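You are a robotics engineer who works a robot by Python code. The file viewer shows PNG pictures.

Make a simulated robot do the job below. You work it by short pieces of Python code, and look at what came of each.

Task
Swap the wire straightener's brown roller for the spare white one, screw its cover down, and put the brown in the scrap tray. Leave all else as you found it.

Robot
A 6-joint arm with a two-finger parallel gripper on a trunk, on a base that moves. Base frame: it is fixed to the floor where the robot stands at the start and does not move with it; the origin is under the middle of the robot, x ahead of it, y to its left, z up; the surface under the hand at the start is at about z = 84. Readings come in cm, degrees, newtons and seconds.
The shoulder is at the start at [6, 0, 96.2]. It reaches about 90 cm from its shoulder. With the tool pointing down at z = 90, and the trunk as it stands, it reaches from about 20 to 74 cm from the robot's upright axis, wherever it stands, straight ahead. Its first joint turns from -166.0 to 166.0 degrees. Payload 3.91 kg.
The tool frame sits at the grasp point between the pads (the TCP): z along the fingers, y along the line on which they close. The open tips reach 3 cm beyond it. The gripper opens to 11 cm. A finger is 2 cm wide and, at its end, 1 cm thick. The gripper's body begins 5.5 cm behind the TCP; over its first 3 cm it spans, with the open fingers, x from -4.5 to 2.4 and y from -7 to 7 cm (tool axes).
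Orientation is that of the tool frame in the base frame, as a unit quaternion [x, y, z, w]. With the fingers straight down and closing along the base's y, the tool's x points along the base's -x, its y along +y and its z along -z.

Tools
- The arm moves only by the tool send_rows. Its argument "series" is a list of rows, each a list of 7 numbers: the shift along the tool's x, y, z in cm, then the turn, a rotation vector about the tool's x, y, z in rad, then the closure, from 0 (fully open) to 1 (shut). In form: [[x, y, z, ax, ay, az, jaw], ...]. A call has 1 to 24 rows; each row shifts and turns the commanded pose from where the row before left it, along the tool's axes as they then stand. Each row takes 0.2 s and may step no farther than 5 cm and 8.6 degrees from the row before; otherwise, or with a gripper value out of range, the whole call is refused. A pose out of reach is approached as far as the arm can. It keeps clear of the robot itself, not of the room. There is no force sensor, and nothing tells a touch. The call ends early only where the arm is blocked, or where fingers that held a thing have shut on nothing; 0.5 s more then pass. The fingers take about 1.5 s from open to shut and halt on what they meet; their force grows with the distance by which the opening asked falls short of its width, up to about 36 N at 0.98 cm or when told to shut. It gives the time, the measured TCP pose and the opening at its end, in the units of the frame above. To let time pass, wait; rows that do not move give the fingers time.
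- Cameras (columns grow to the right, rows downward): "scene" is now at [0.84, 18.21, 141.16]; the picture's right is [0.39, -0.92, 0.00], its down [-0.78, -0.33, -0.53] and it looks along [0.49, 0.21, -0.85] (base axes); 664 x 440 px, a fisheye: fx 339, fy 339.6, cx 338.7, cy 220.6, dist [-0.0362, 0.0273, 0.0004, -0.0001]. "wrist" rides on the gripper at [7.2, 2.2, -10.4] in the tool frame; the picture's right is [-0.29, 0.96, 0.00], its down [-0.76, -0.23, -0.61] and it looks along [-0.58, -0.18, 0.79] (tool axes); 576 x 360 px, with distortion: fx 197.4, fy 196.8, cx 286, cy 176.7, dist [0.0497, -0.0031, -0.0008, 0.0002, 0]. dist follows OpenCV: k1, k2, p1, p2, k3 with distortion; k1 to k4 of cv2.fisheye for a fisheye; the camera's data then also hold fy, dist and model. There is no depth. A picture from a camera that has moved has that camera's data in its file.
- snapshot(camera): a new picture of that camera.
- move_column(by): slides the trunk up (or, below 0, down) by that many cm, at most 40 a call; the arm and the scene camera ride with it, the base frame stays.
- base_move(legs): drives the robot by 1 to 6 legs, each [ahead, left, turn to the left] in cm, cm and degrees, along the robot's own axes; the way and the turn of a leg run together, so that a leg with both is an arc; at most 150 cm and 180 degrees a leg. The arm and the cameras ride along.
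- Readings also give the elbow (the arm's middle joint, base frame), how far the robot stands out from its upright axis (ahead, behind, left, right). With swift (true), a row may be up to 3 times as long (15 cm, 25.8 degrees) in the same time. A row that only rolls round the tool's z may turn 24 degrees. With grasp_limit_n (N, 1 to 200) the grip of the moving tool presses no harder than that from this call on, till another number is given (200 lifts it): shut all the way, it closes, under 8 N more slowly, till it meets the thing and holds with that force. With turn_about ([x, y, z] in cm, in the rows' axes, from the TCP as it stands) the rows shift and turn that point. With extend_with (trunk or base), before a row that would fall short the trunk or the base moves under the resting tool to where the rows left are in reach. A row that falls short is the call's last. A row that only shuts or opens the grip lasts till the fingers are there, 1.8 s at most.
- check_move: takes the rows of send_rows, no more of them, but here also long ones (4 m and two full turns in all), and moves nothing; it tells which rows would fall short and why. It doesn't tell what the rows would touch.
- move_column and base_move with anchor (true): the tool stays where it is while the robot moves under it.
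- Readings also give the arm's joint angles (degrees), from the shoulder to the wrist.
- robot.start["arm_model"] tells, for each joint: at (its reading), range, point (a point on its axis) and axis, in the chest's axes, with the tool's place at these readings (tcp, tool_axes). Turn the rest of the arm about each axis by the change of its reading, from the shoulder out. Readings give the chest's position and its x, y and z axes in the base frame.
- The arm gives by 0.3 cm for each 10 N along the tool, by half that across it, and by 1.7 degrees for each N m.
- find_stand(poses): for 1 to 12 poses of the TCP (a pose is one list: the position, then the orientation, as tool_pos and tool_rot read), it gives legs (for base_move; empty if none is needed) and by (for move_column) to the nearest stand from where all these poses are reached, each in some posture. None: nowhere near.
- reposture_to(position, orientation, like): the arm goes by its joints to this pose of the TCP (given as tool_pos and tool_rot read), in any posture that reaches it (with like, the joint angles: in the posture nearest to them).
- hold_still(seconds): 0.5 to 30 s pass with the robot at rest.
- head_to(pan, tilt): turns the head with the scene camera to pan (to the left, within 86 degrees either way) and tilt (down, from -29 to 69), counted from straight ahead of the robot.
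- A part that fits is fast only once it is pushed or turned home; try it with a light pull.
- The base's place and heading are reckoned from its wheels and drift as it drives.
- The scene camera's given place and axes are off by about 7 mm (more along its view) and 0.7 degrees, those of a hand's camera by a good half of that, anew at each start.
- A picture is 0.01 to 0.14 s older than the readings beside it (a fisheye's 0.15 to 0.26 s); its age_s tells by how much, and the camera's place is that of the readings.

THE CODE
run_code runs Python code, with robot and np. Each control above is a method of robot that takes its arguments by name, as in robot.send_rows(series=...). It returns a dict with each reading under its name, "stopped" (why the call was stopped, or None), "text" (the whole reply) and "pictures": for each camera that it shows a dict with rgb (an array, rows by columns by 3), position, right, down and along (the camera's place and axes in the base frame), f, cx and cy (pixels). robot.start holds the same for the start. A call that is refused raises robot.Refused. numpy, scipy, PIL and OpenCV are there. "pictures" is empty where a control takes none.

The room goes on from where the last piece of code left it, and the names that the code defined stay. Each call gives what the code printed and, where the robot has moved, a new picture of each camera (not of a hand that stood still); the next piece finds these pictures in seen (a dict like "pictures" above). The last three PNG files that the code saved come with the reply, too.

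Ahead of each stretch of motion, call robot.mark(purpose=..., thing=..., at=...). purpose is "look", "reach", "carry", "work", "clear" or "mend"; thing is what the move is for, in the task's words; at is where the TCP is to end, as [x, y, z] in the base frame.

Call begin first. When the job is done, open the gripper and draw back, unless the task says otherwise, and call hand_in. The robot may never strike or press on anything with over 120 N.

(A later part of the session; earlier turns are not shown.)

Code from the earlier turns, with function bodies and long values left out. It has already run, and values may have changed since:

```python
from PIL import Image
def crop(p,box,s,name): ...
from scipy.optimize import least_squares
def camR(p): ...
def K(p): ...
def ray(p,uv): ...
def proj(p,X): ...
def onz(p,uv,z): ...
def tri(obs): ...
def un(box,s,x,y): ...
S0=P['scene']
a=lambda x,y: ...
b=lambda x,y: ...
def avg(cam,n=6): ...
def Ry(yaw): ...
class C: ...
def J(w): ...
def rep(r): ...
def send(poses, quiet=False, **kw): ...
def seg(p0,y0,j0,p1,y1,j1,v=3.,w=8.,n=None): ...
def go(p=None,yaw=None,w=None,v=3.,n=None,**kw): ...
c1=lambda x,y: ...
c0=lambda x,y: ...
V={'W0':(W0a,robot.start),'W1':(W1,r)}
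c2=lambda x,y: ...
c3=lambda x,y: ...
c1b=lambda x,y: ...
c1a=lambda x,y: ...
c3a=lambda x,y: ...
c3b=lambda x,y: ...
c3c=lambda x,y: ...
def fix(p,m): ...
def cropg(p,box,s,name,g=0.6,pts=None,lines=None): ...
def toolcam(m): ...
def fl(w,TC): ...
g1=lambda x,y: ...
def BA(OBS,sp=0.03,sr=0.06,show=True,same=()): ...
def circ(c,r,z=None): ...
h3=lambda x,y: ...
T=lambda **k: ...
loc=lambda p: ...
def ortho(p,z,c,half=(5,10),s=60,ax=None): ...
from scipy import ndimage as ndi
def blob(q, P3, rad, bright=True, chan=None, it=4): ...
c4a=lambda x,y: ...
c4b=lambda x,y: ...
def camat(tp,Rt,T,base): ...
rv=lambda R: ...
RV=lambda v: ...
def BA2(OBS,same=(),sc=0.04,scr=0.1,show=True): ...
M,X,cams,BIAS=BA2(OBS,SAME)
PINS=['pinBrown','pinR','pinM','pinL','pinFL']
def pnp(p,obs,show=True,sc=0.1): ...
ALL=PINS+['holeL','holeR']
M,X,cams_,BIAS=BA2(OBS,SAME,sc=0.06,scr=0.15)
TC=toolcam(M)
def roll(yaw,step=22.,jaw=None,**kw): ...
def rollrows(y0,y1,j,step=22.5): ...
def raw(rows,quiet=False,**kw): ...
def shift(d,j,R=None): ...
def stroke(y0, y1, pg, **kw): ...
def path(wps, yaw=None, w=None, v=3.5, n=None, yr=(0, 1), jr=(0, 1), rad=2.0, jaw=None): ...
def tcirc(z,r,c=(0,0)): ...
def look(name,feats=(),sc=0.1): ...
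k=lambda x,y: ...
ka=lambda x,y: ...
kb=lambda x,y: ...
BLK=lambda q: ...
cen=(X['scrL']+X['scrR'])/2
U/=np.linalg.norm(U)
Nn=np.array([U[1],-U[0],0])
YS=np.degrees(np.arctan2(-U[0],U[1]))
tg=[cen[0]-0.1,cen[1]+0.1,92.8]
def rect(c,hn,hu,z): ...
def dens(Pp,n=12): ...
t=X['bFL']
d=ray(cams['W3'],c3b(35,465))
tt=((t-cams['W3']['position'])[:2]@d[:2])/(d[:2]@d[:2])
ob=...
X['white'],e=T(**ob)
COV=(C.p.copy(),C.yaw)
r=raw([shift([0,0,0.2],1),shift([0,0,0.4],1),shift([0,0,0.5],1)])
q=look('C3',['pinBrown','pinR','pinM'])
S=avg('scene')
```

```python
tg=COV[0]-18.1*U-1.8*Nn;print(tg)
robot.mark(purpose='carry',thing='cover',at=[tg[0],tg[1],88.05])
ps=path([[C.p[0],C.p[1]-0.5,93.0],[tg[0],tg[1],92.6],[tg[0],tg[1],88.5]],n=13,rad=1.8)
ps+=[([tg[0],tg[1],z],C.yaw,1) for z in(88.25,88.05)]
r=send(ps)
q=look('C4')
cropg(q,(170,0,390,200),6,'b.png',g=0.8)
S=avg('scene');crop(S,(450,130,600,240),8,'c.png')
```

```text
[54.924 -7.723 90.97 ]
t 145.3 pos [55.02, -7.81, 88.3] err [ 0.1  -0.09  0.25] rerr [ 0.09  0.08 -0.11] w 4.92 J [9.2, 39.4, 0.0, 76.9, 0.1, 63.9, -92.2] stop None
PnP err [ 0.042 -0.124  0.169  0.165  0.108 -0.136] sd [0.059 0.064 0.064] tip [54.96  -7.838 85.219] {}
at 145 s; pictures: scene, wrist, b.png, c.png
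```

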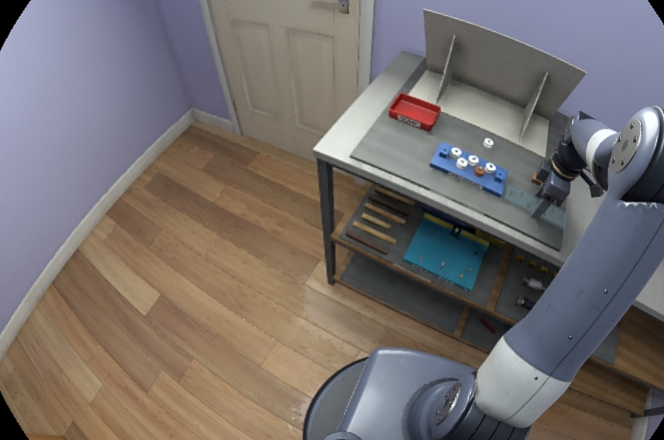

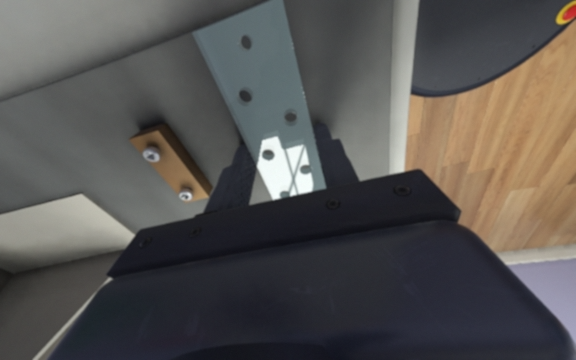

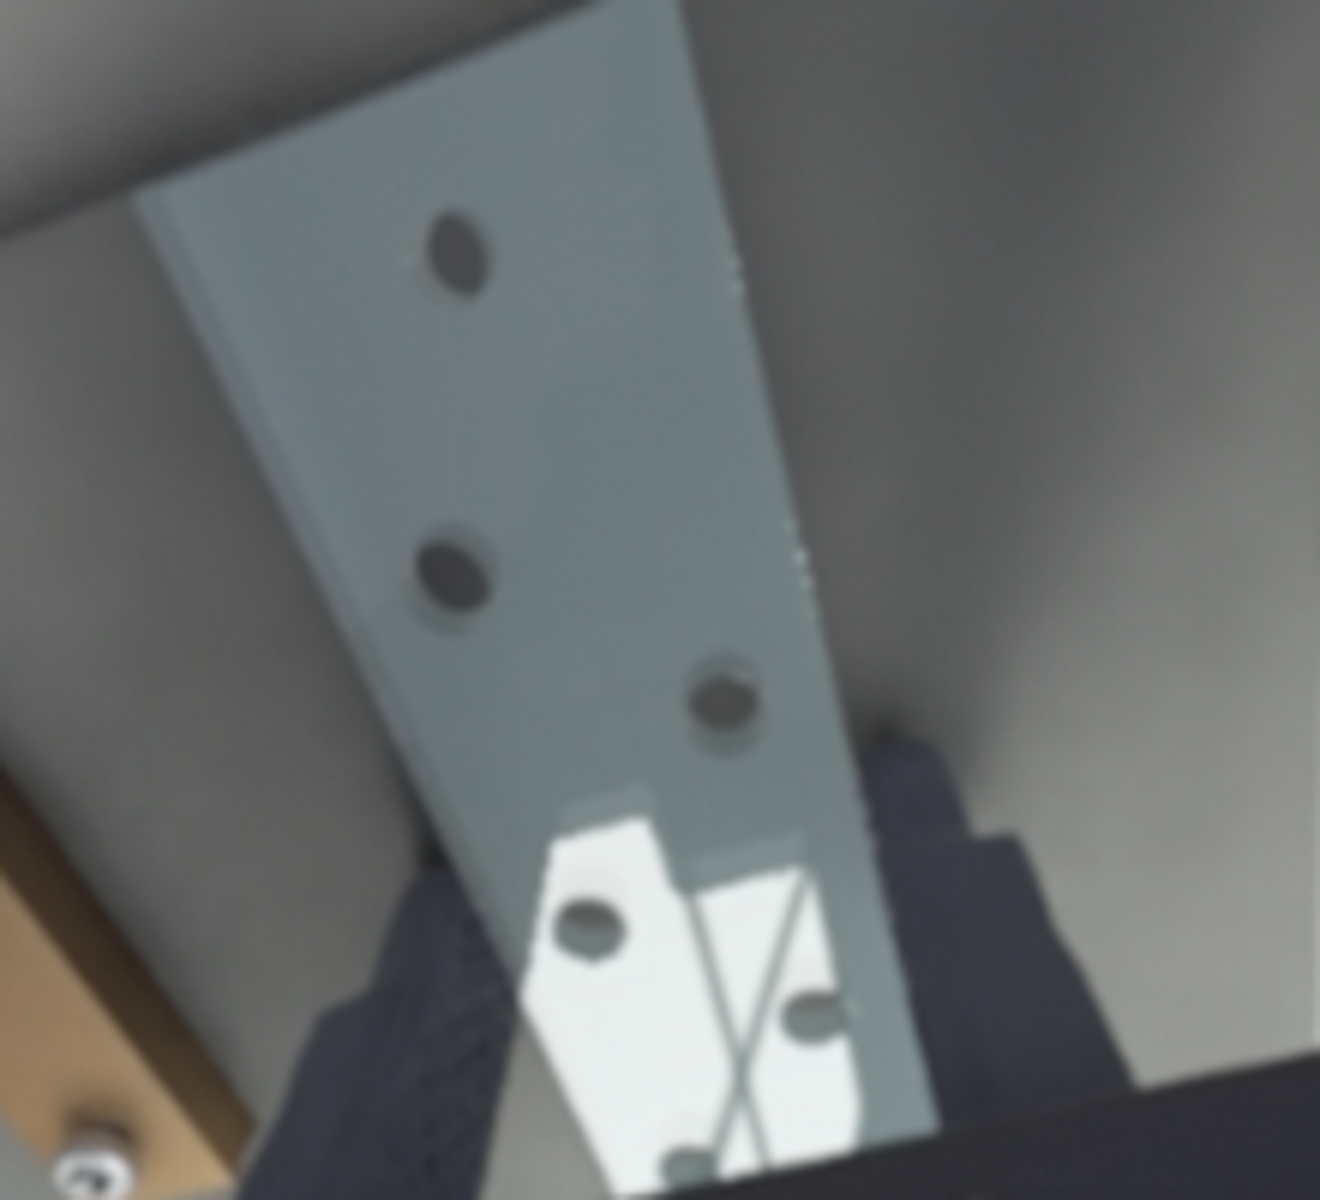

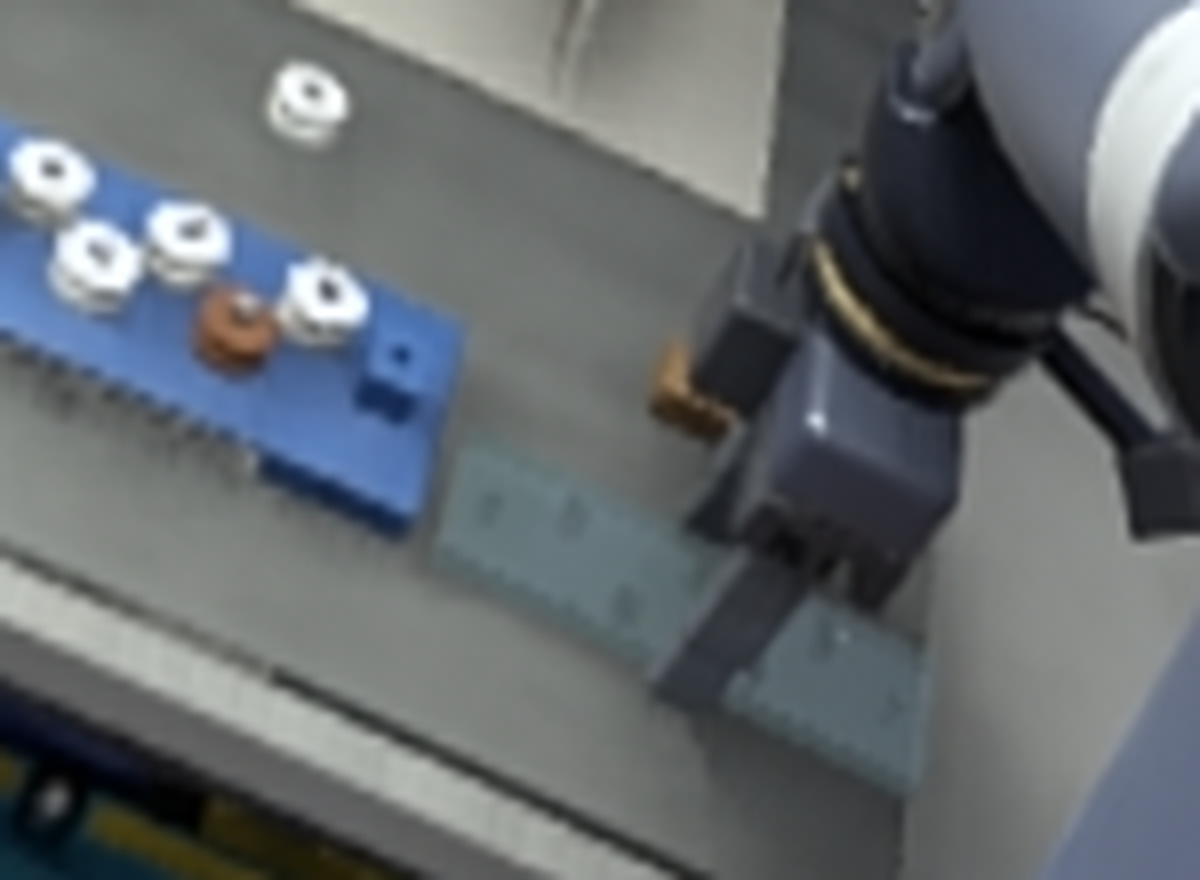

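```python
COVP=(C.p.copy(),C.yaw)
robot.mark(purpose='clear',thing='cover',at=[C.p[0],C.p[1],92])
raw([[0,0,-0.08,0,0,0,J(6.2)],[0,0,0,0,0,0,J(6.2)]])
q=look('C5')
b_=X['pinBrown'];tg=b_-0.12*Nn+[-0.06,0.12,0];tg[2]=92.2
robot.mark(purpose='reach',thing='brown roller',at=[tg[0],tg[1],89.6])
r=send(path([[C.p[0],C.p[1],93.6],[tg[0],tg[1],93.6],tg],yaw=YS,w=3.3,n=14,yr=(0.22,1),jr=(0.3,0.9),rad=2.5))
q=look('B1',PINS);print('pin in tool',q['Rt'].T@(b_-q['tp']))
cropg(q,(180,70,400,200),6,'a.png',g=1,lines=[proj(q,circ(X[n],1.2,87.6)) for n in PINS]+[proj(q,circ(X[n],.3)) for n in PINS])
cropg(q,(180,70,400,200),6,'b.png',g=1)
```

```text
t 146.1 pos [55.19, -7.84, 88.34] err [ 0.27 -0.12  0.21] rerr [ 0.1   0.24 -0.11] w 6.26 J [9.2, 39.5, 0.0, 76.6, 0.1, 64.0, -92.2] stop None
PnP err [ 0.139 -0.122  0.129  0.147  0.185 -0.102] sd [0.073 0.057 0.063] tip [55.053 -7.837 85.259] {}
t 149.6 pos [57.36, 7.9, 92.15] err [ 0.09 -0.1  -0.05] rerr [ 0.22 -0.13 -0.02] w 3.25 J [-8.7, 39.6, 0.0, 68.8, 0.2, 71.3, 15.4] stop None
PnP err [-0.002 -0.039 -0.068  0.107 -0.026  0.145] sd [0.035 0.022 0.051] tip [57.265  7.966 89.133] {'pinBrown': [0.1, 1.0], 'pinL': [-1.4, -0.1], 'pinFL': [0.7, -2.5]}
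pin in tool [-0.19  -0.081  3.756]
at 150 s; pictures: scene, wrist, a.png, b.png
```

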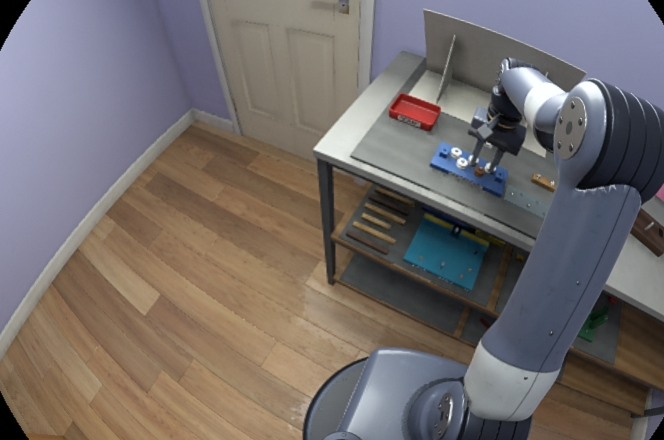

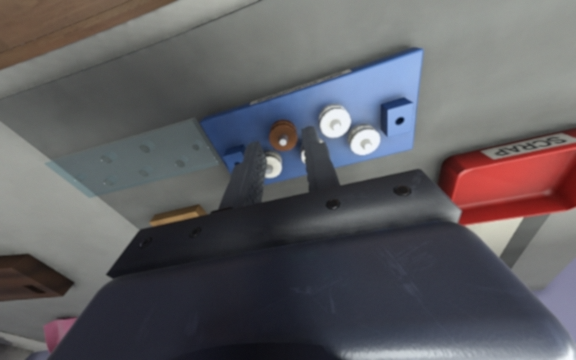

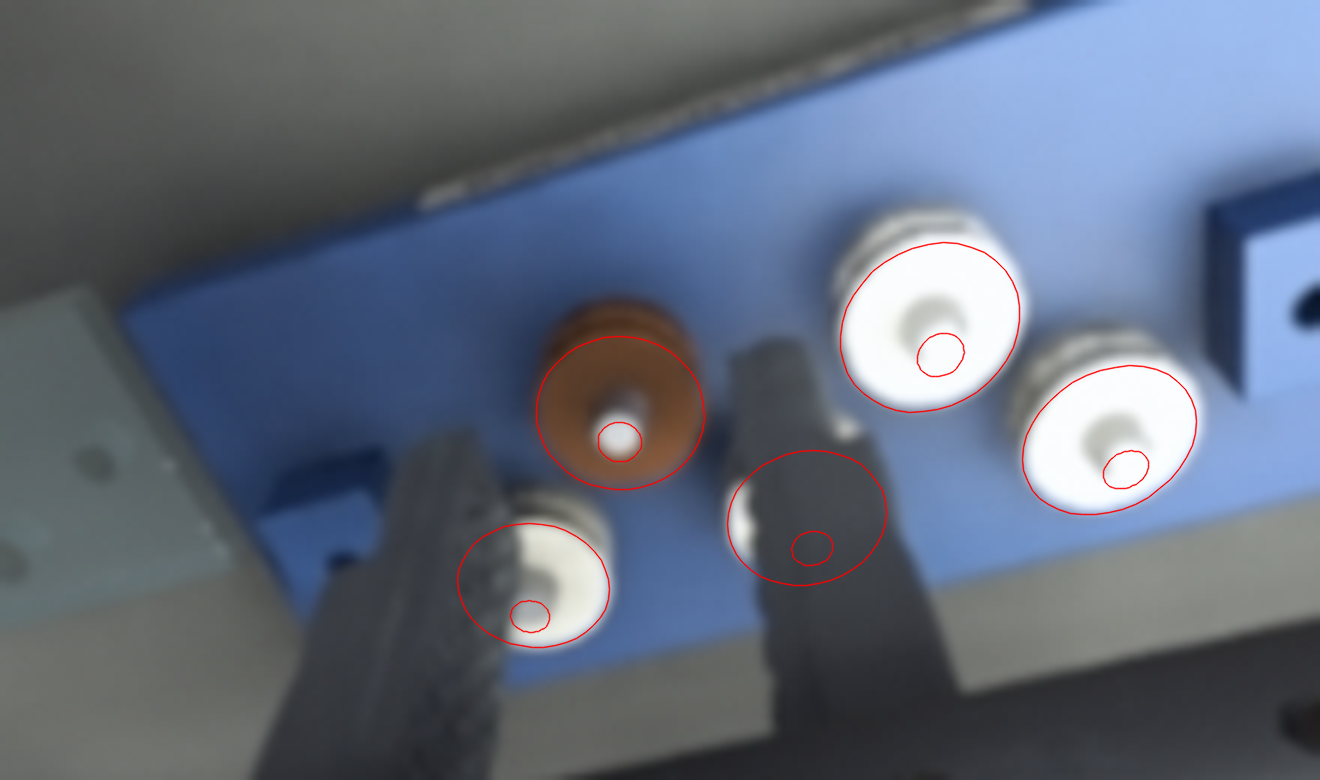

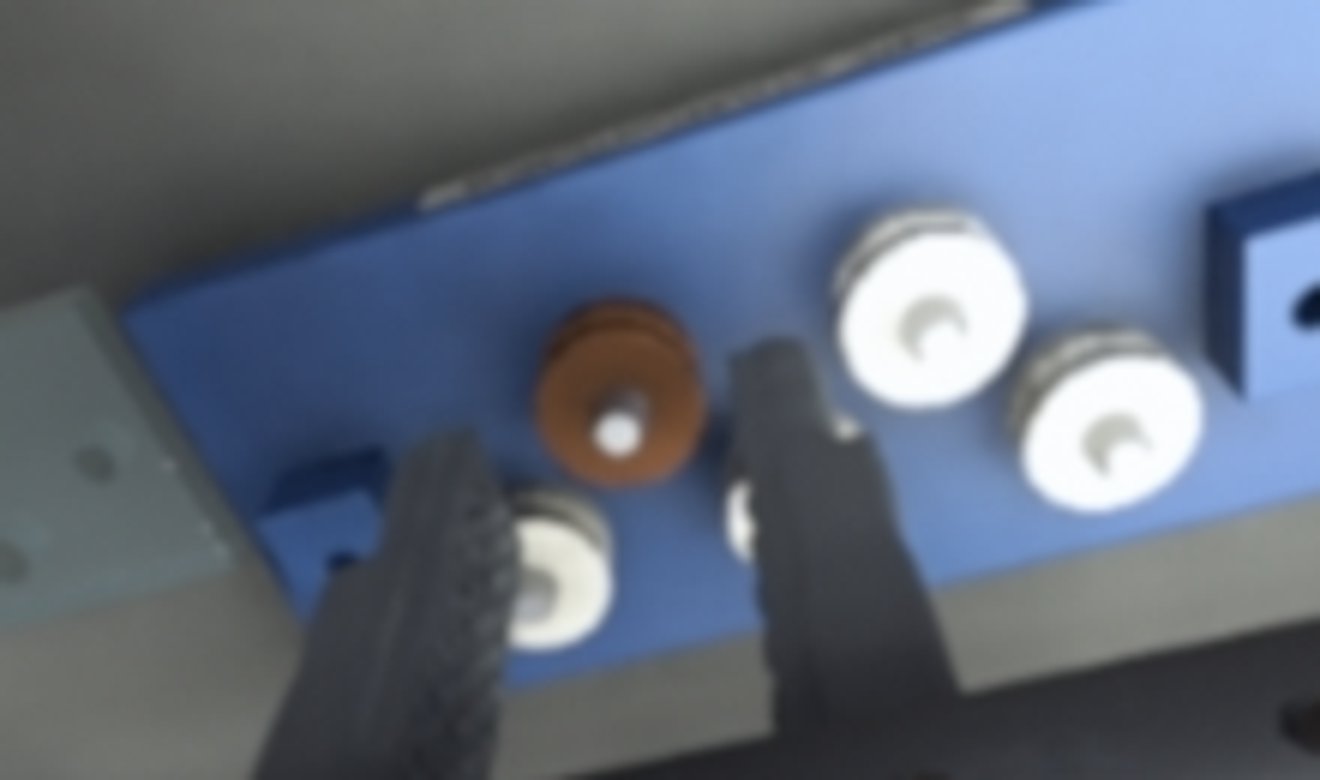

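```python
qB=q
r=raw([[0,-0.03,1.0,0,0,0,C.jaw],[0,0,0.9,0,0,0,C.jaw],[0,0,0.5,0,0,0,C.jaw],[0,0,0.2,0,0,0,C.jaw],[0,0,0,0,0,0,1]],grasp_limit_n=15)
BRN=(C.p.copy(),C.yaw)
q=look('B2',['pinBrown']);print('pin in tool',q['Rt'].T@(b_-q['tp']))
cropg(q,(220,90,350,190),10,'a.png',g=0.9)
assert 2.1<r['grip_width']<2.6
cropg(qB,(430,120,576,240),8,'b.png',g=1)
for z in (86.5,87,87.5):
    print(z,[onz(S0,a(*u),z-0.6)[:2] for u in((97,195),(160,115),(355,190),(305,280))], [onz(qB,u,z)[:2] for u in ((446,160),(462,222))])
cropg(cams['L4'],(0,0,220,80),6,'c.png',g=1)
```

```text
t 151.5 pos [57.32, 7.99, 89.56] err [ 0.06  0.02 -0.04] rerr [0.12 0.11 0.1 ] w 2.33 J [-8.7, 41.4, 0.0, 70.5, 0.1, 68.0, 15.4] stop None
PnP err [ 0.022 -0.062  0.051  0.079  0.025  0.062] sd [0.033 0.022 0.053] tip [57.282  7.911 86.651] {'pinBrown': [-0.0, 0.0]}
pin in tool [-0.166 -0.025  1.275]
86.5 [array([69.448, 32.971]), array([78.047, 31.873]), array([76.564, 20.354]), array([67.74 , 21.362])] [array([66.37 , 21.128]), array([77.163, 23.191])]
87 [array([68.827, 32.837]), array([77.349, 31.75 ]), array([75.879, 20.335]), array([67.135, 21.333])] [array([65.889, 20.828]), array([76.357, 22.829])]
87.5 [array([68.206, 32.704]), array([76.65 , 31.626]), array([75.194, 20.316]), array([66.529, 21.305])] [array([65.408, 20.528]), array([75.55 , 22.466])]
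at 152 s; pictures: scene, wrist, a.png, b.png, c.png
```

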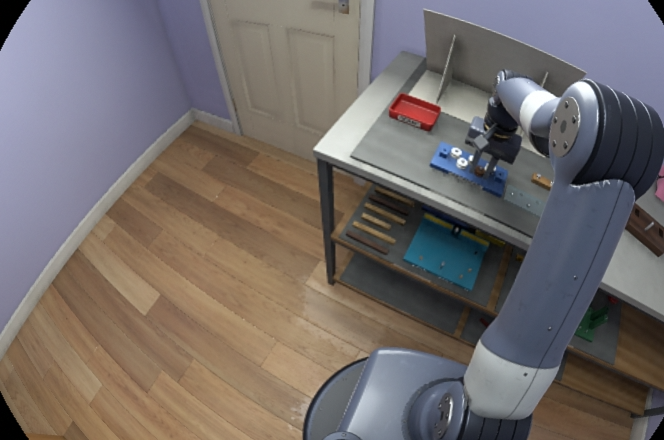

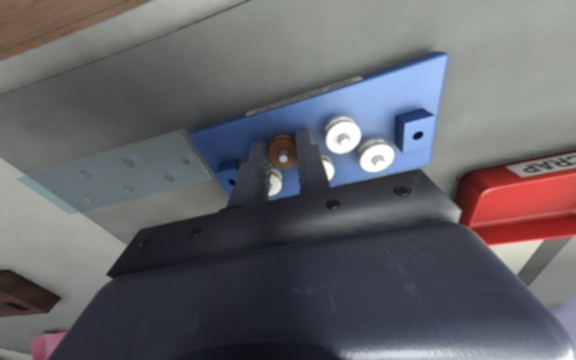

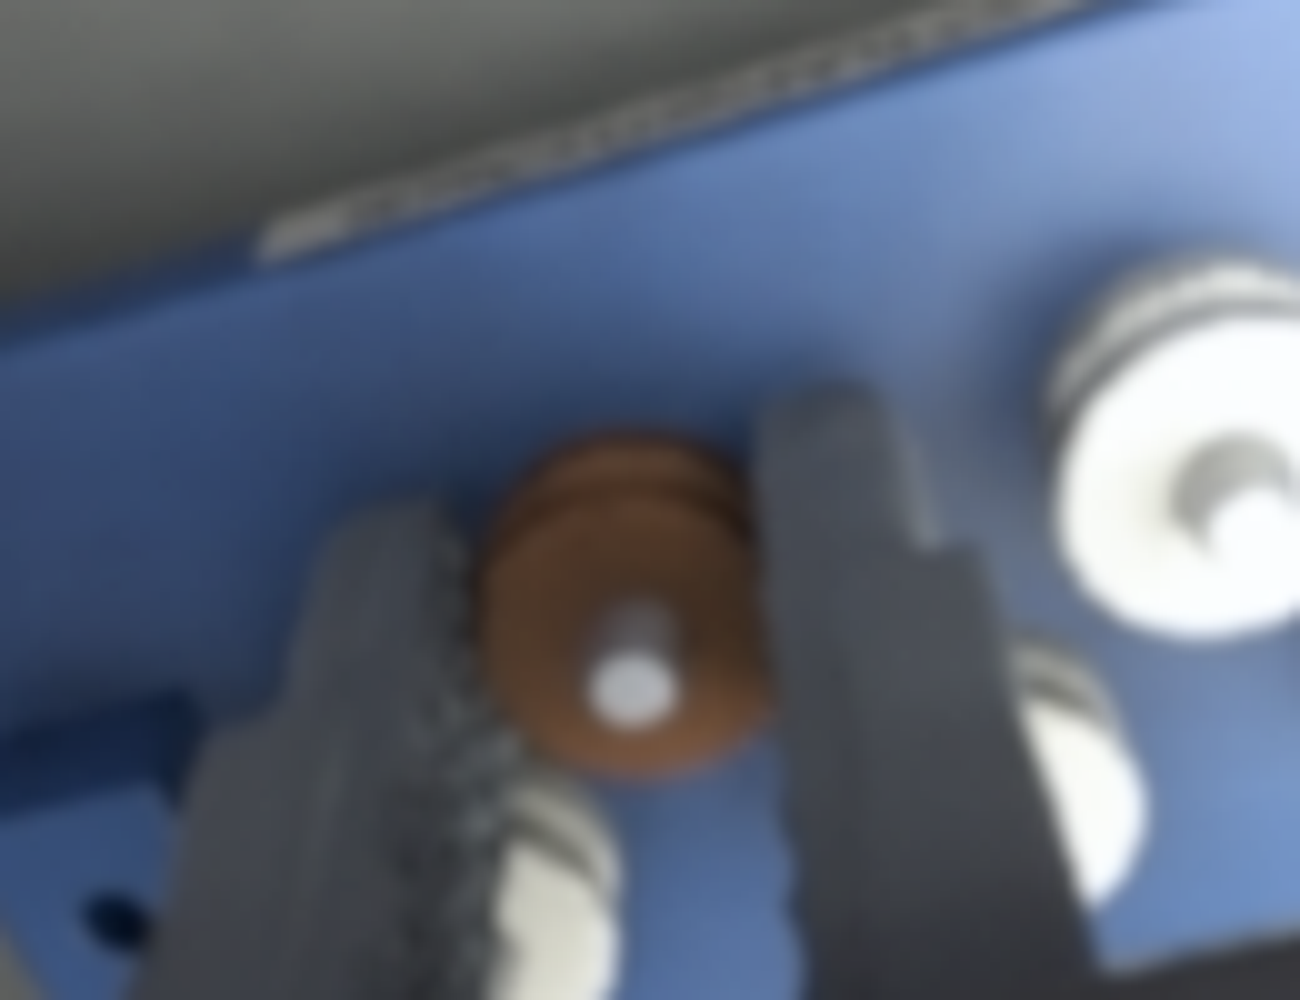

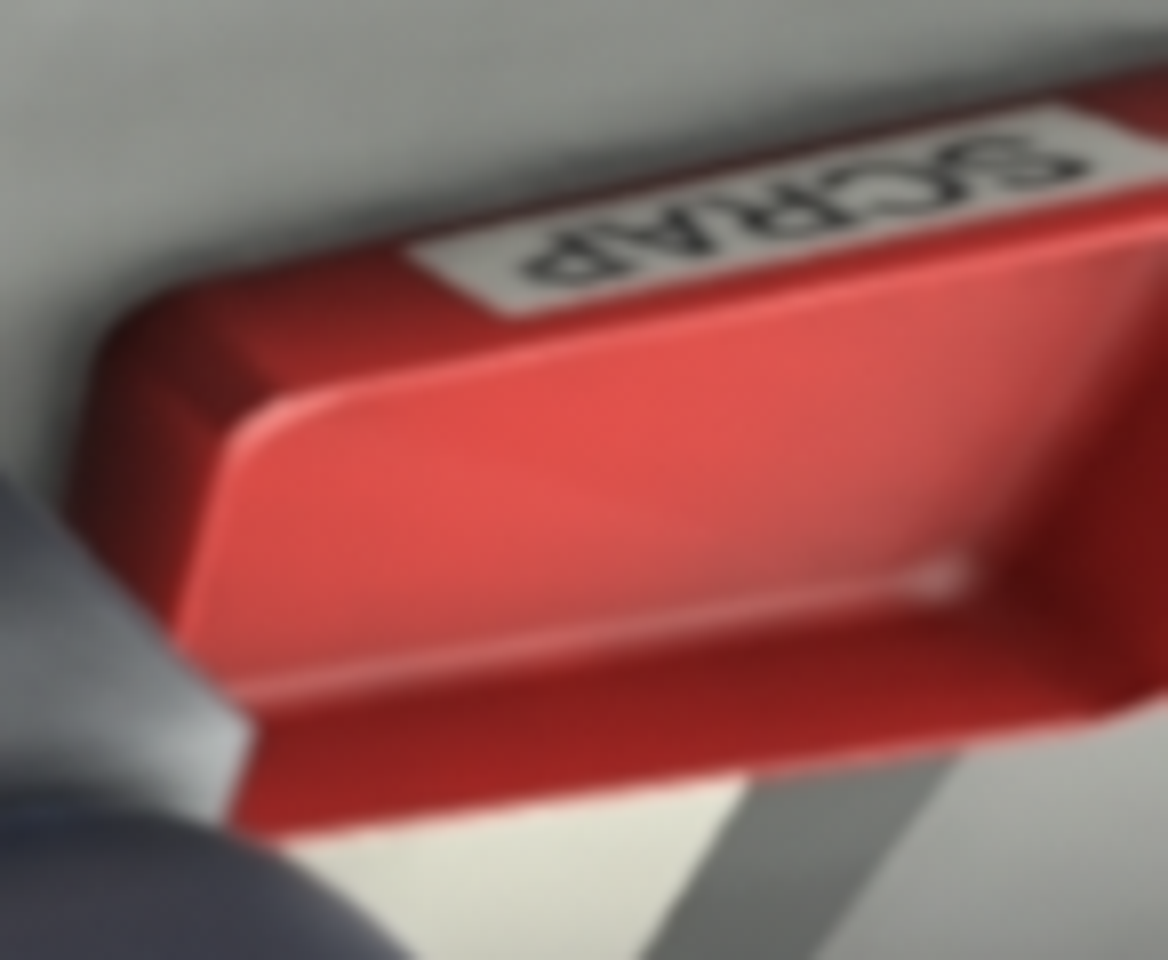

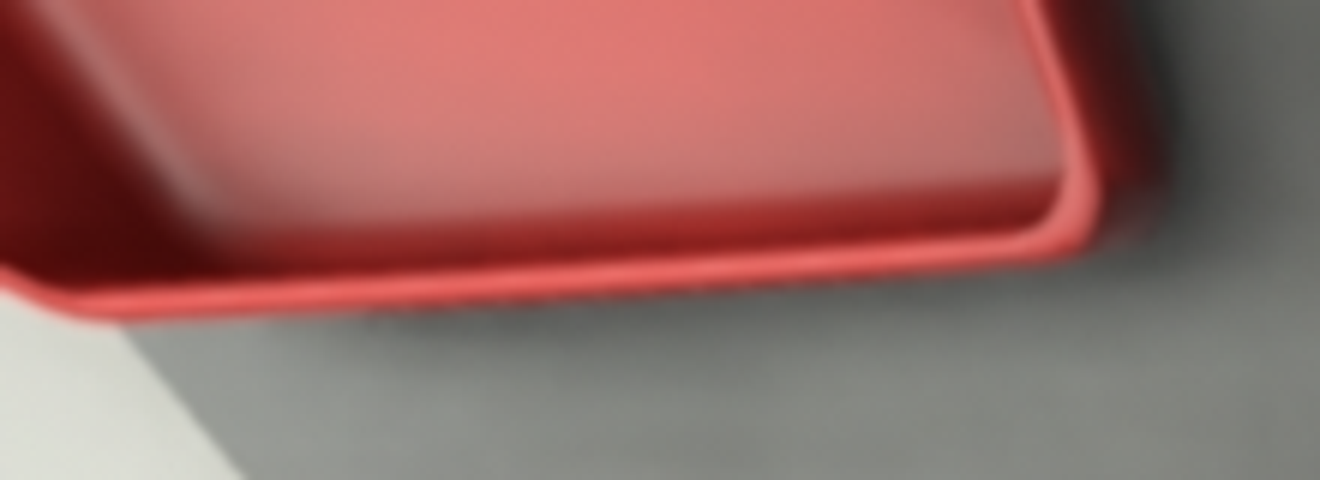

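```python
tg=np.array([67.5,12.8,88.38])
robot.mark(purpose='carry',thing='brown roller',at=tg.tolist())
r=raw([shift([0,0,d],1) for d in (0.2,0.5,0.8,1.0)])
print(r['tool_pos'][2]-C.p[2]);assert abs(r['tool_pos'][2]-C.p[2])<0.3 and r['grip_width']>2.1
q=look('B3',['pinBrown']);cropg(q,(220,90,350,190),10,'a.png',g=0.8)
ps=path([[C.p[0],C.p[1],93.3],[tg[0],tg[1],93.0],[tg[0],tg[1],88.8]],n=10,rad=2.5)+[(np.array([tg[0],tg[1],z]),C.yaw,1) for z in(88.55,88.38)]
r=send(ps)
q=look('B4');cropg(q,(220,90,350,190),10,'b.png',g=0.8)
S=avg('scene');crop(S,(420,110,570,210),8,'c.png')
```

```text
t 152.8 pos [57.5, 7.99, 92.22] err [0.24 0.02 0.12] rerr [0.12 0.11 0.1 ] w 2.33 J [-8.7, 39.8, 0.0, 68.5, 0.1, 71.7, 15.5] stop None
0.12000000000000455
PnP err [ 0.48  -0.187  0.215  0.026 -0.093  0.033] sd [0.059 0.033 0.071] tip [57.747  7.783 89.315] {'pinBrown': [-0.1, 0.6]}
t 155.4 pos [67.7, 12.86, 88.45] err [0.2  0.06 0.07] rerr [0.12 0.11 0.1 ] w 2.33 J [-11.6, 59.9, 0.0, 38.6, 0.1, 81.4, 18.4] stop None
PnP err [ 0.095 -0.009  0.087  0.095  0.059  0.028] sd [0.068 0.061 0.055] tip [67.592 12.796 85.467] {}
at 155 s; pictures: scene, wrist, a.png, b.png, c.png
```

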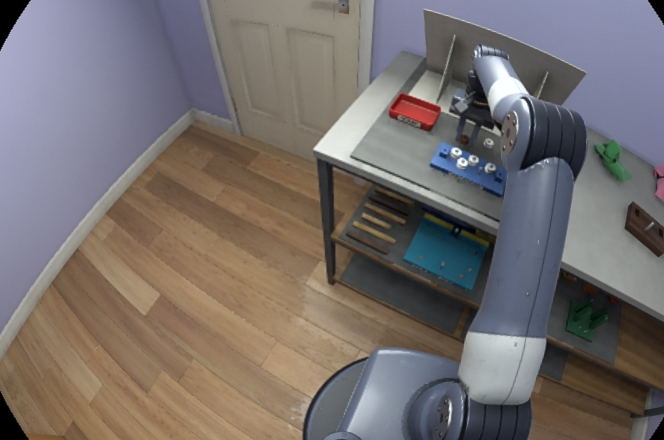

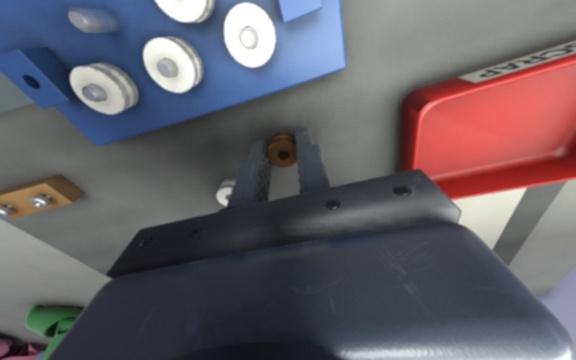

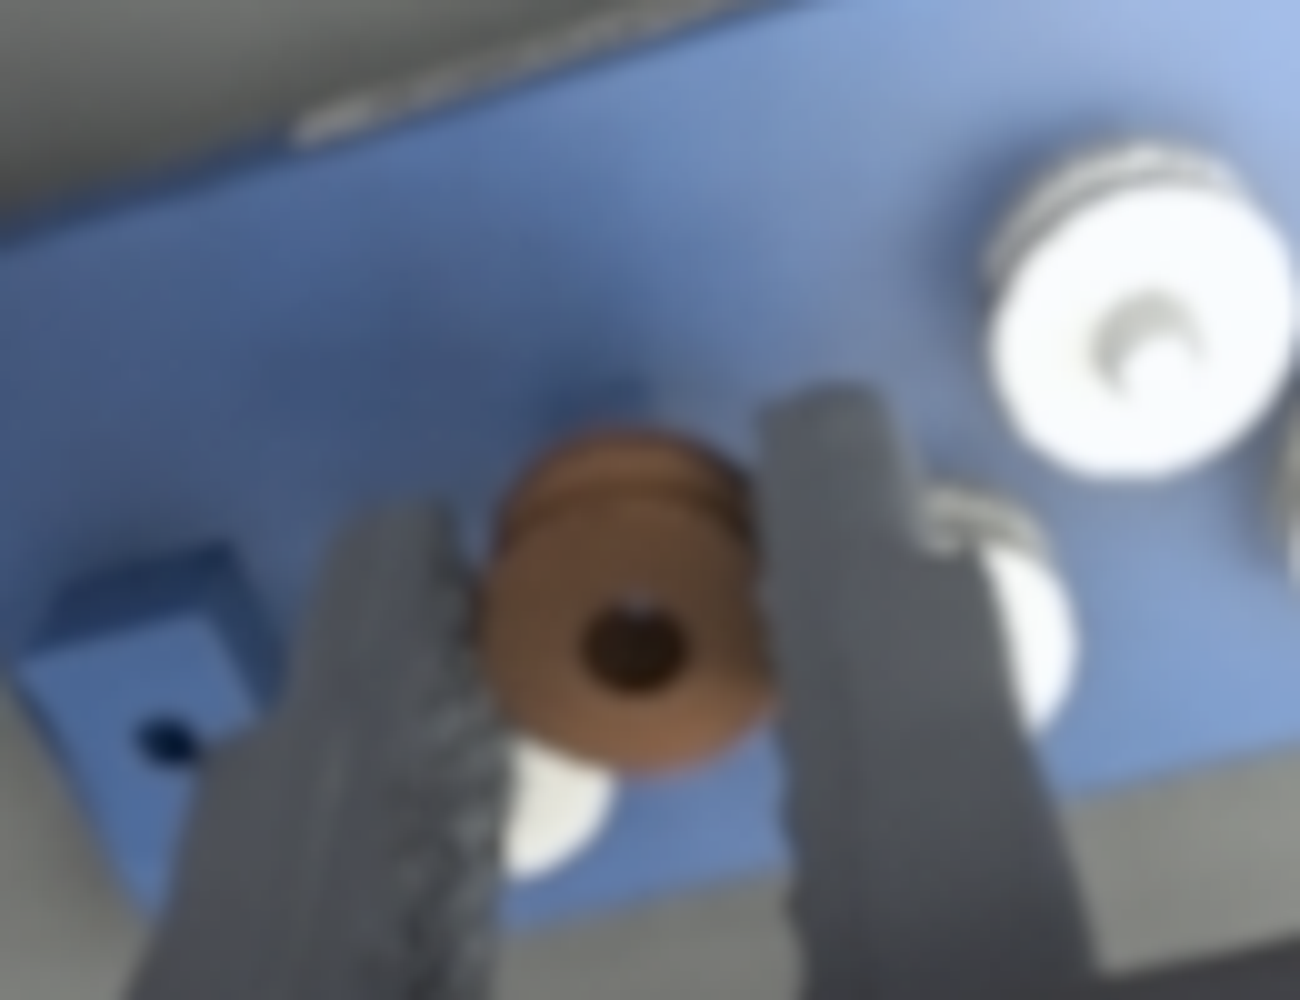

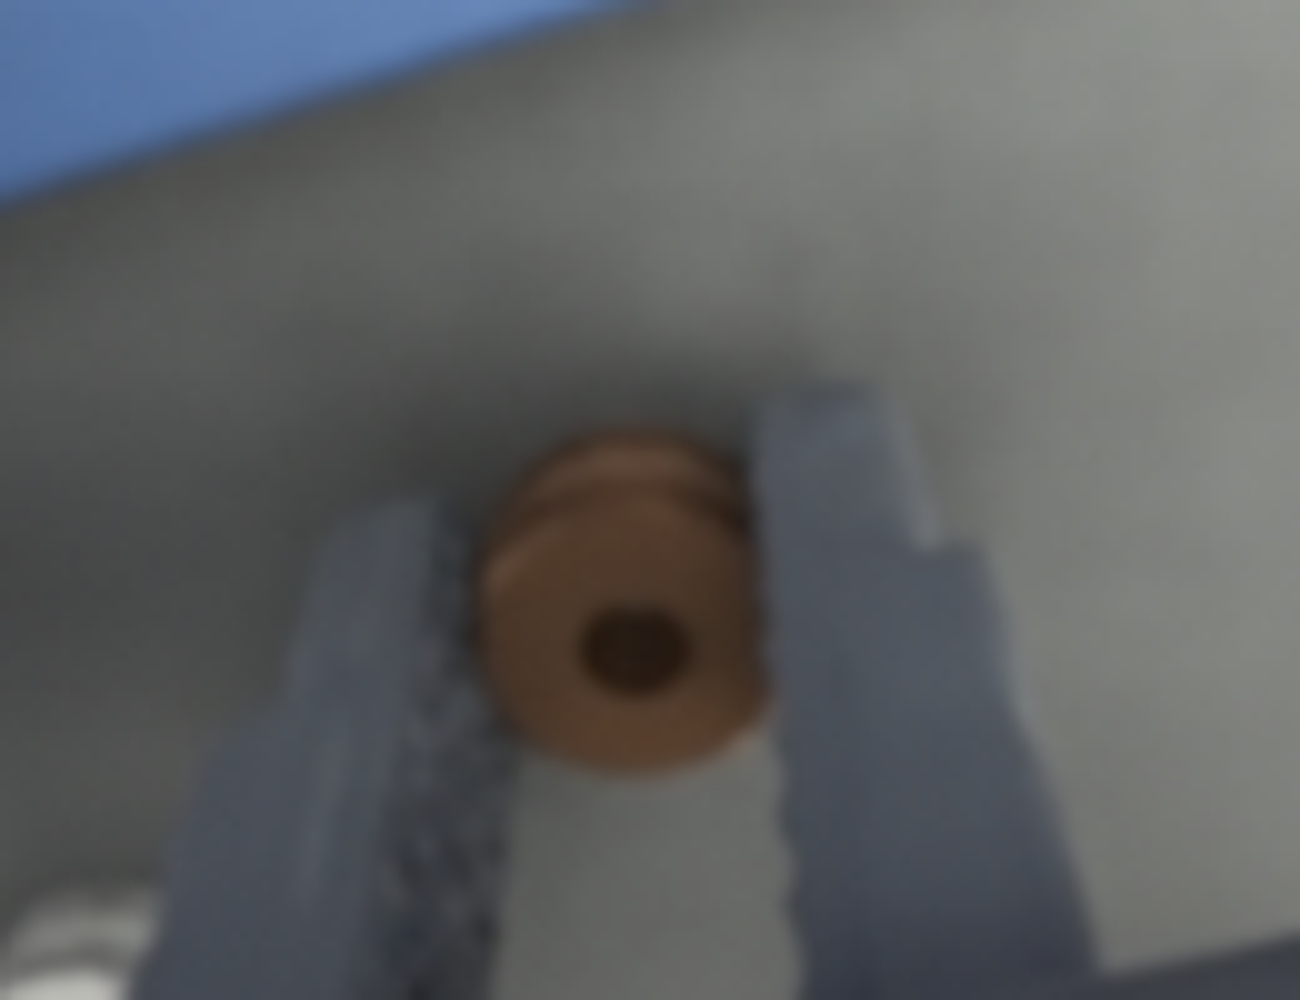

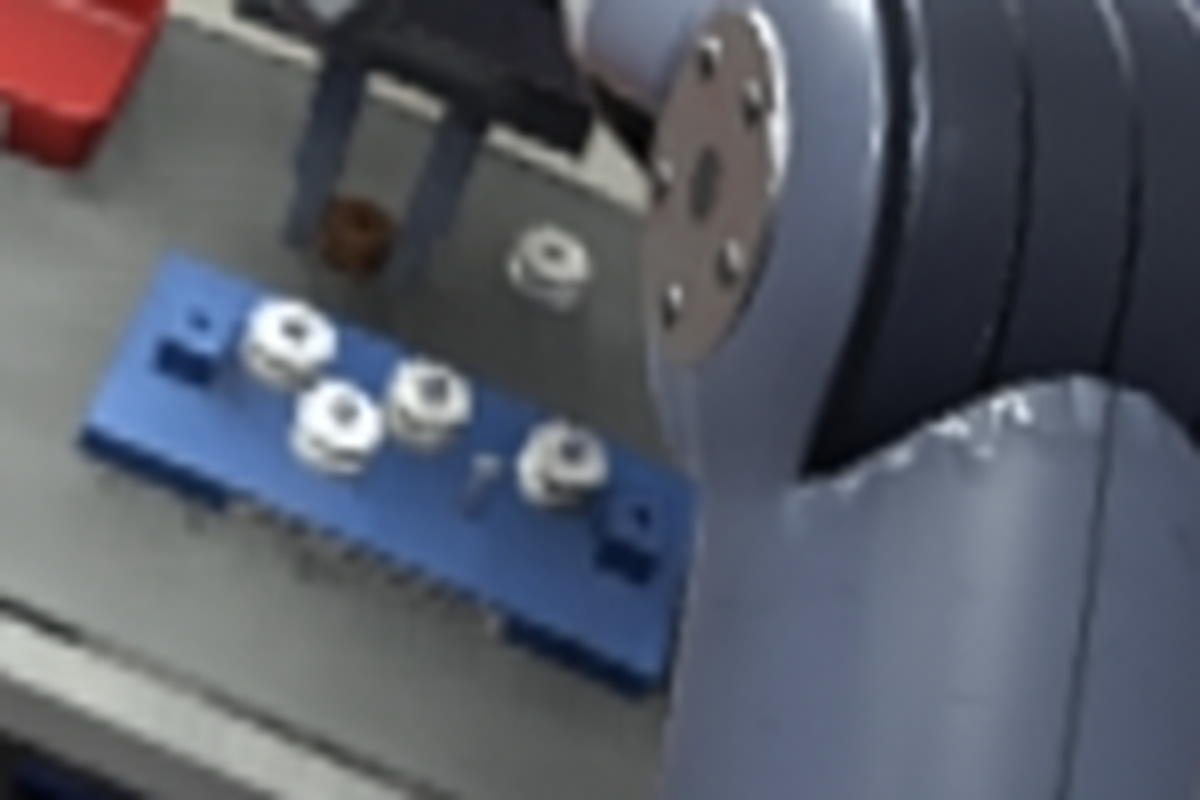

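```python
BRP=(C.p.copy(),C.yaw)
robot.mark(purpose='clear',thing='brown roller',at=[C.p[0],C.p[1],91])
raw([[0,0,0,0,0,0,J(3.6)]])
q=look('B5');cropg(q,(220,90,350,190),10,'a.png',g=0.8)
w_=X['white'];tg=w_-0.16*Nn+[-0.07,0.17,0];tg[2]=88.36
robot.mark(purpose='reach',thing='spare white roller',at=tg.tolist())
r=send(path([[C.p[0],C.p[1],91.6],[tg[0],tg[1],91.6],tg],n=11,rad=1.5))
q=look('N1');print('white in tool',q['Rt'].T@(w_-q['tp']))
cropg(q,(220,90,350,190),10,'b.png',g=1.2,lines=[proj(q,circ(w_,1.2)),proj(q,circ(w_,.41))])
```

```text
t 156.0 pos [67.7, 12.89, 88.47] err [0.2  0.09 0.09] rerr [0.01 0.11 0.1 ] w 3.62 J [-11.7, 60.0, 0.0, 38.5, 0.1, 81.5, 18.4] stop None
PnP err [0.095 0.008 0.1   0.046 0.09  0.027] sd [0.068 0.063 0.055] tip [67.59  12.811 85.48 ] {}
t 158.6 pos [70.04, 6.43, 88.32] err [ 0.06 -0.04 -0.04] rerr [0.01 0.11 0.1 ] w 3.62 J [-5.6, 63.1, 0.0, 32.7, 0.1, 84.2, 12.4] stop None
PnP err [ 0.013 -0.063  0.035  0.041  0.052  0.021] sd [0.06  0.055 0.062] tip [69.989  6.407 85.395] {}
white in tool [-0.232 -0.101  2.12 ]
at 159 s; pictures: scene, wrist, a.png, b.png
```

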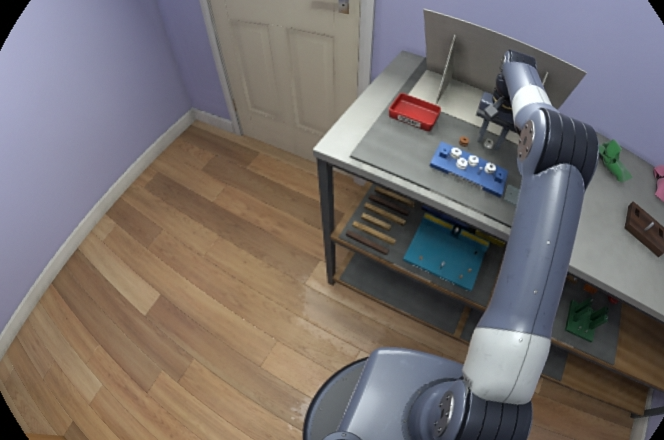

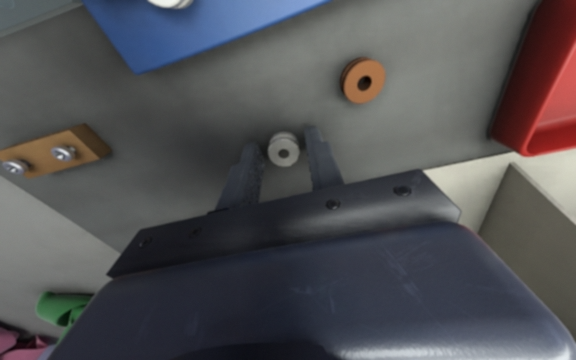

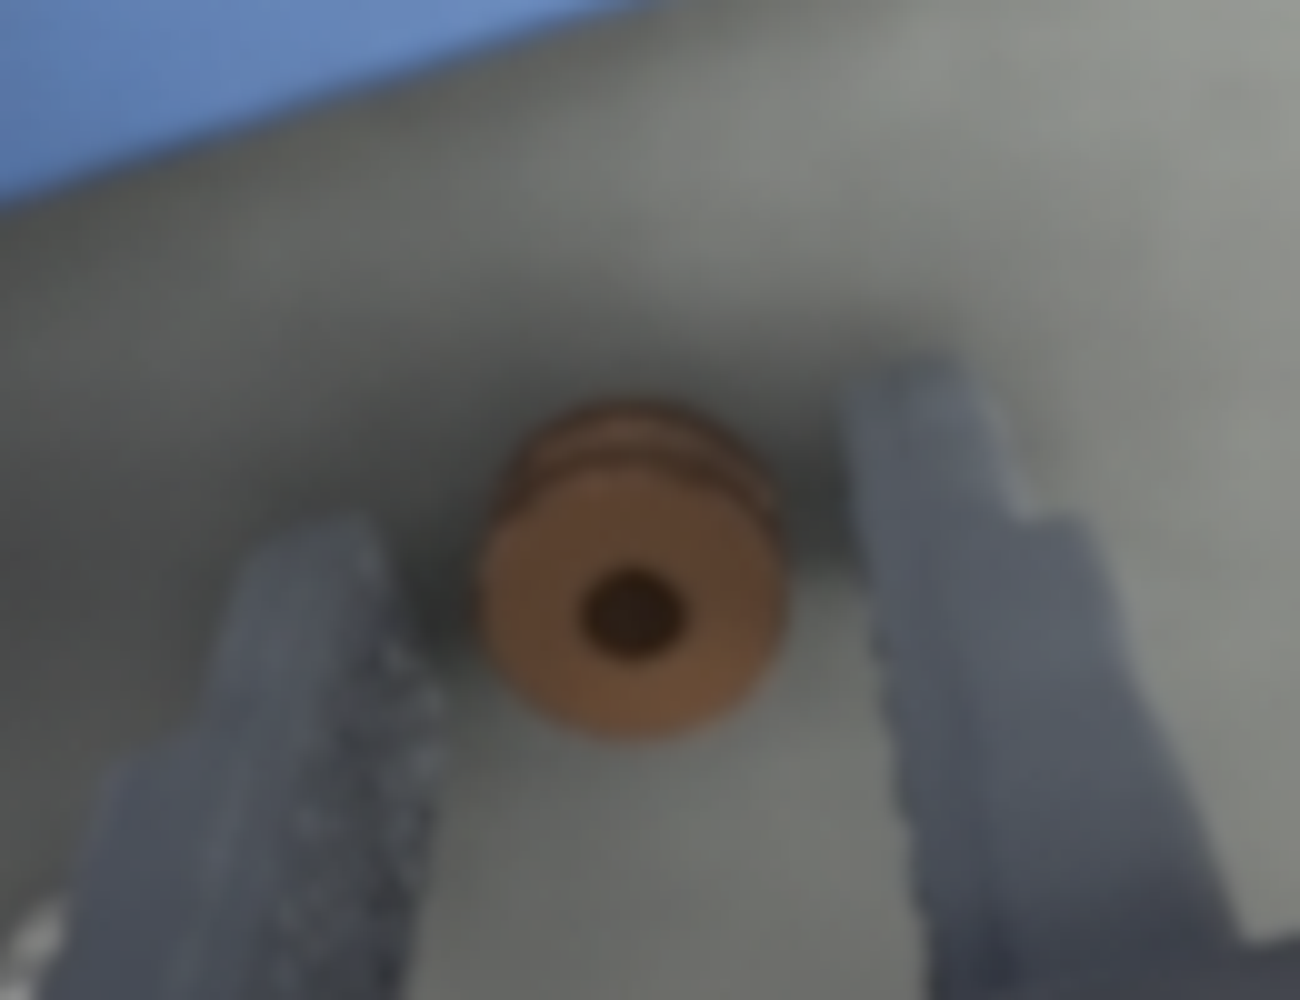

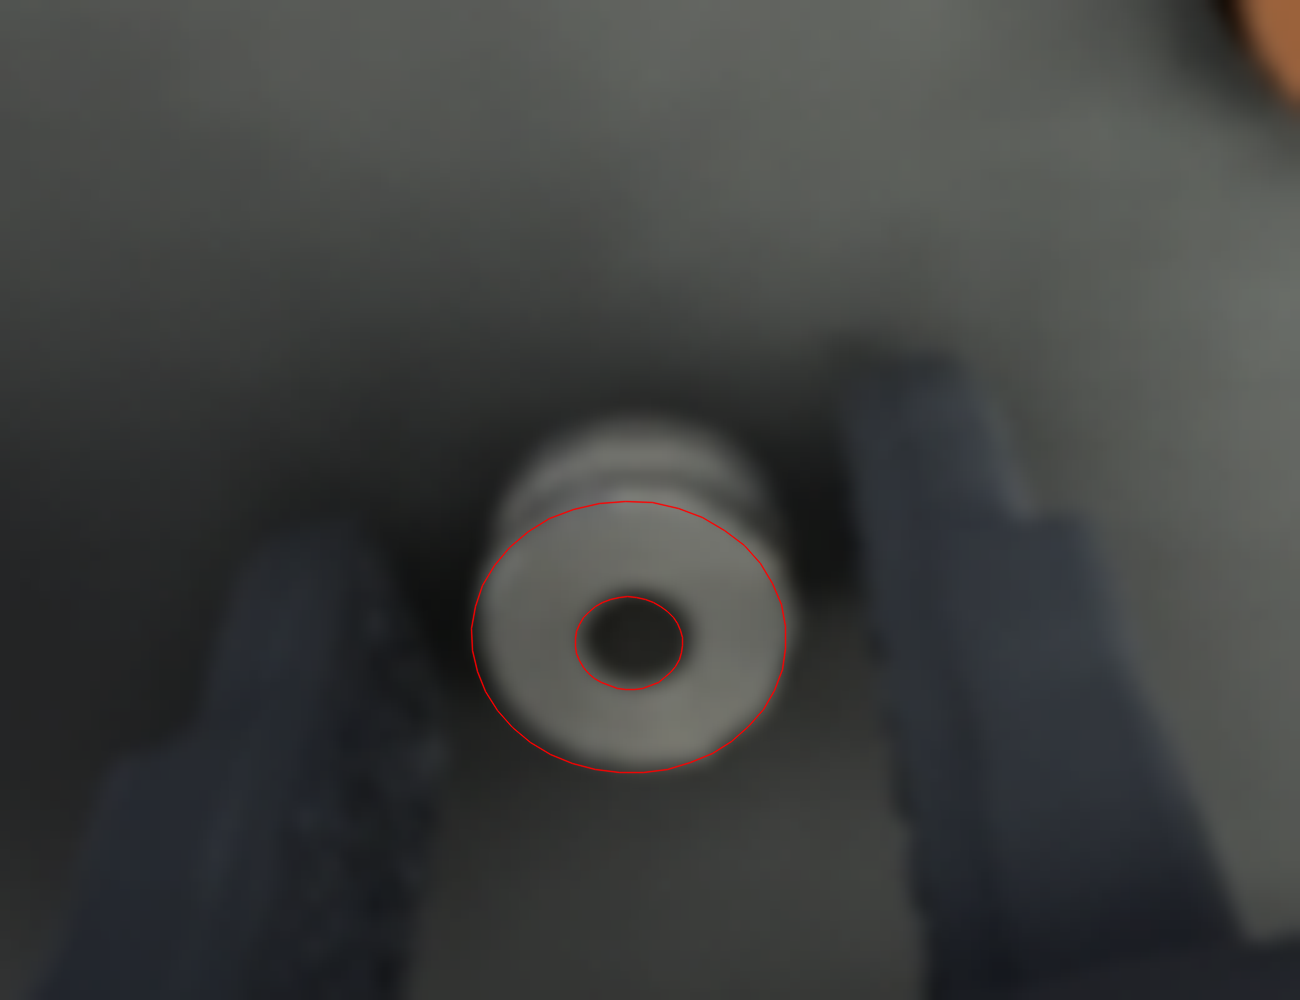

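```python
r=raw([[0,0,0,0,0,0,1]],grasp_limit_n=20)
q=look('N2')
def edgefit(img,cam,c0,r,angs,sign=None,span=0.18):
    # sub-pixel edge points round a level circle (tool or base frame, as cam)
    g=ndi.gaussian_filter(((np.clip(img,0,255)/255.)**2.2),(0.3,0.3,0));out=[]
    for a_ in np.radians(angs):
        rr=np.linspace(r-span,r+span,61);Pp=np.c_[c0[0]+rr*np.cos(a_),c0[1]+rr*np.sin(a_),np.full(61,c0[2])]
        uv=proj(cam,Pp);v=np.array([ndi.map_coordinates(img[...,i].astype(float),uv[:,::-1].T,order=3) for i in range(3)])
        d=np.linalg.norm(np.gradient(v,axis=1),axis=0);kk=np.argmax(d)
        if 3<kk<57: out.append(uv[kk])
    return np.array(out)
def cfit(cam,uv,z):
    Pp=np.array([onz(cam,u,z)[:2] for u in uv])
    s_=least_squares(lambda x:np.hypot(*(Pp-x[:2]).T)-x[2],[*Pp.mean(0),1.],loss='soft_l1',f_scale=0.01);return s_.x,np.median(np.abs(s_.fun))
for v,cuv in (('B4',(636,650)),('B5',(634,613)),('N1',(638,638)),('N2',(638,638))):
    c0_=onz(TC,un((220,90),10,*cuv),2.1);img=V[v][0]['rgb']
    print(v,'outer',cfit(TC,edgefit(img,TC,c0_,1.2,np.arange(95 if v in('B5','N1') else 150,300,4)),2.1),'bore',cfit(TC,edgefit(img,TC,c0_,.41,np.arange(0,360,8)),2.1))
cropg(q,(0,30,180,190),7,'a.png',g=0.9,pts=proj(q,[X[n] for n in('BR','bBL','bFL','holeL','holeR')]))
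i1=cropg(cams['C4'],(170,0,390,200),3,None);i2=cropg(cams['C5'],(170,0,390,200),3,None);Image.fromarray(np.hstack([i1,i2])).save('b.png')
```

```text
t 159.8 pos [69.95, 6.52, 88.24] err [-0.03  0.05 -0.12] rerr [ 0.11 -0.12 -0.02] w 2.29 J [-5.7, 62.9, 0.0, 33.2, 0.1, 83.8, 12.4] stop None
PnP err [-0.042 -0.007  0.021  0.09  -0.062  0.065] sd [0.059 0.059 0.076] tip [69.941  6.465 85.381] {}
B4 outer (array([-0.326, -0.136,  1.125]), np.float64(0.016407521552481485)) bore (array([-0.294, -0.077,  0.413]), np.float64(0.0060481153908449325))
B5 outer (array([0.013, 0.023, 1.149]), np.float64(0.019058082799750187)) bore (array([0.004, 0.004, 0.396]), np.float64(0.005004796491860308))
N1 outer (array([-0.172, -0.015,  1.183]), np.float64(0.011678635331553777)) bore (array([-0.191, -0.014,  0.399]), np.float64(0.003310009599152175))
N2 outer (array([-0.183,  0.026,  1.19 ]), np.float64(0.006634759683457947)) bore (array([-0.192, -0.006,  0.403]), np.float64(0.0021156925189166342))
at 160 s; pictures: scene, wrist, a.png, b.png
```

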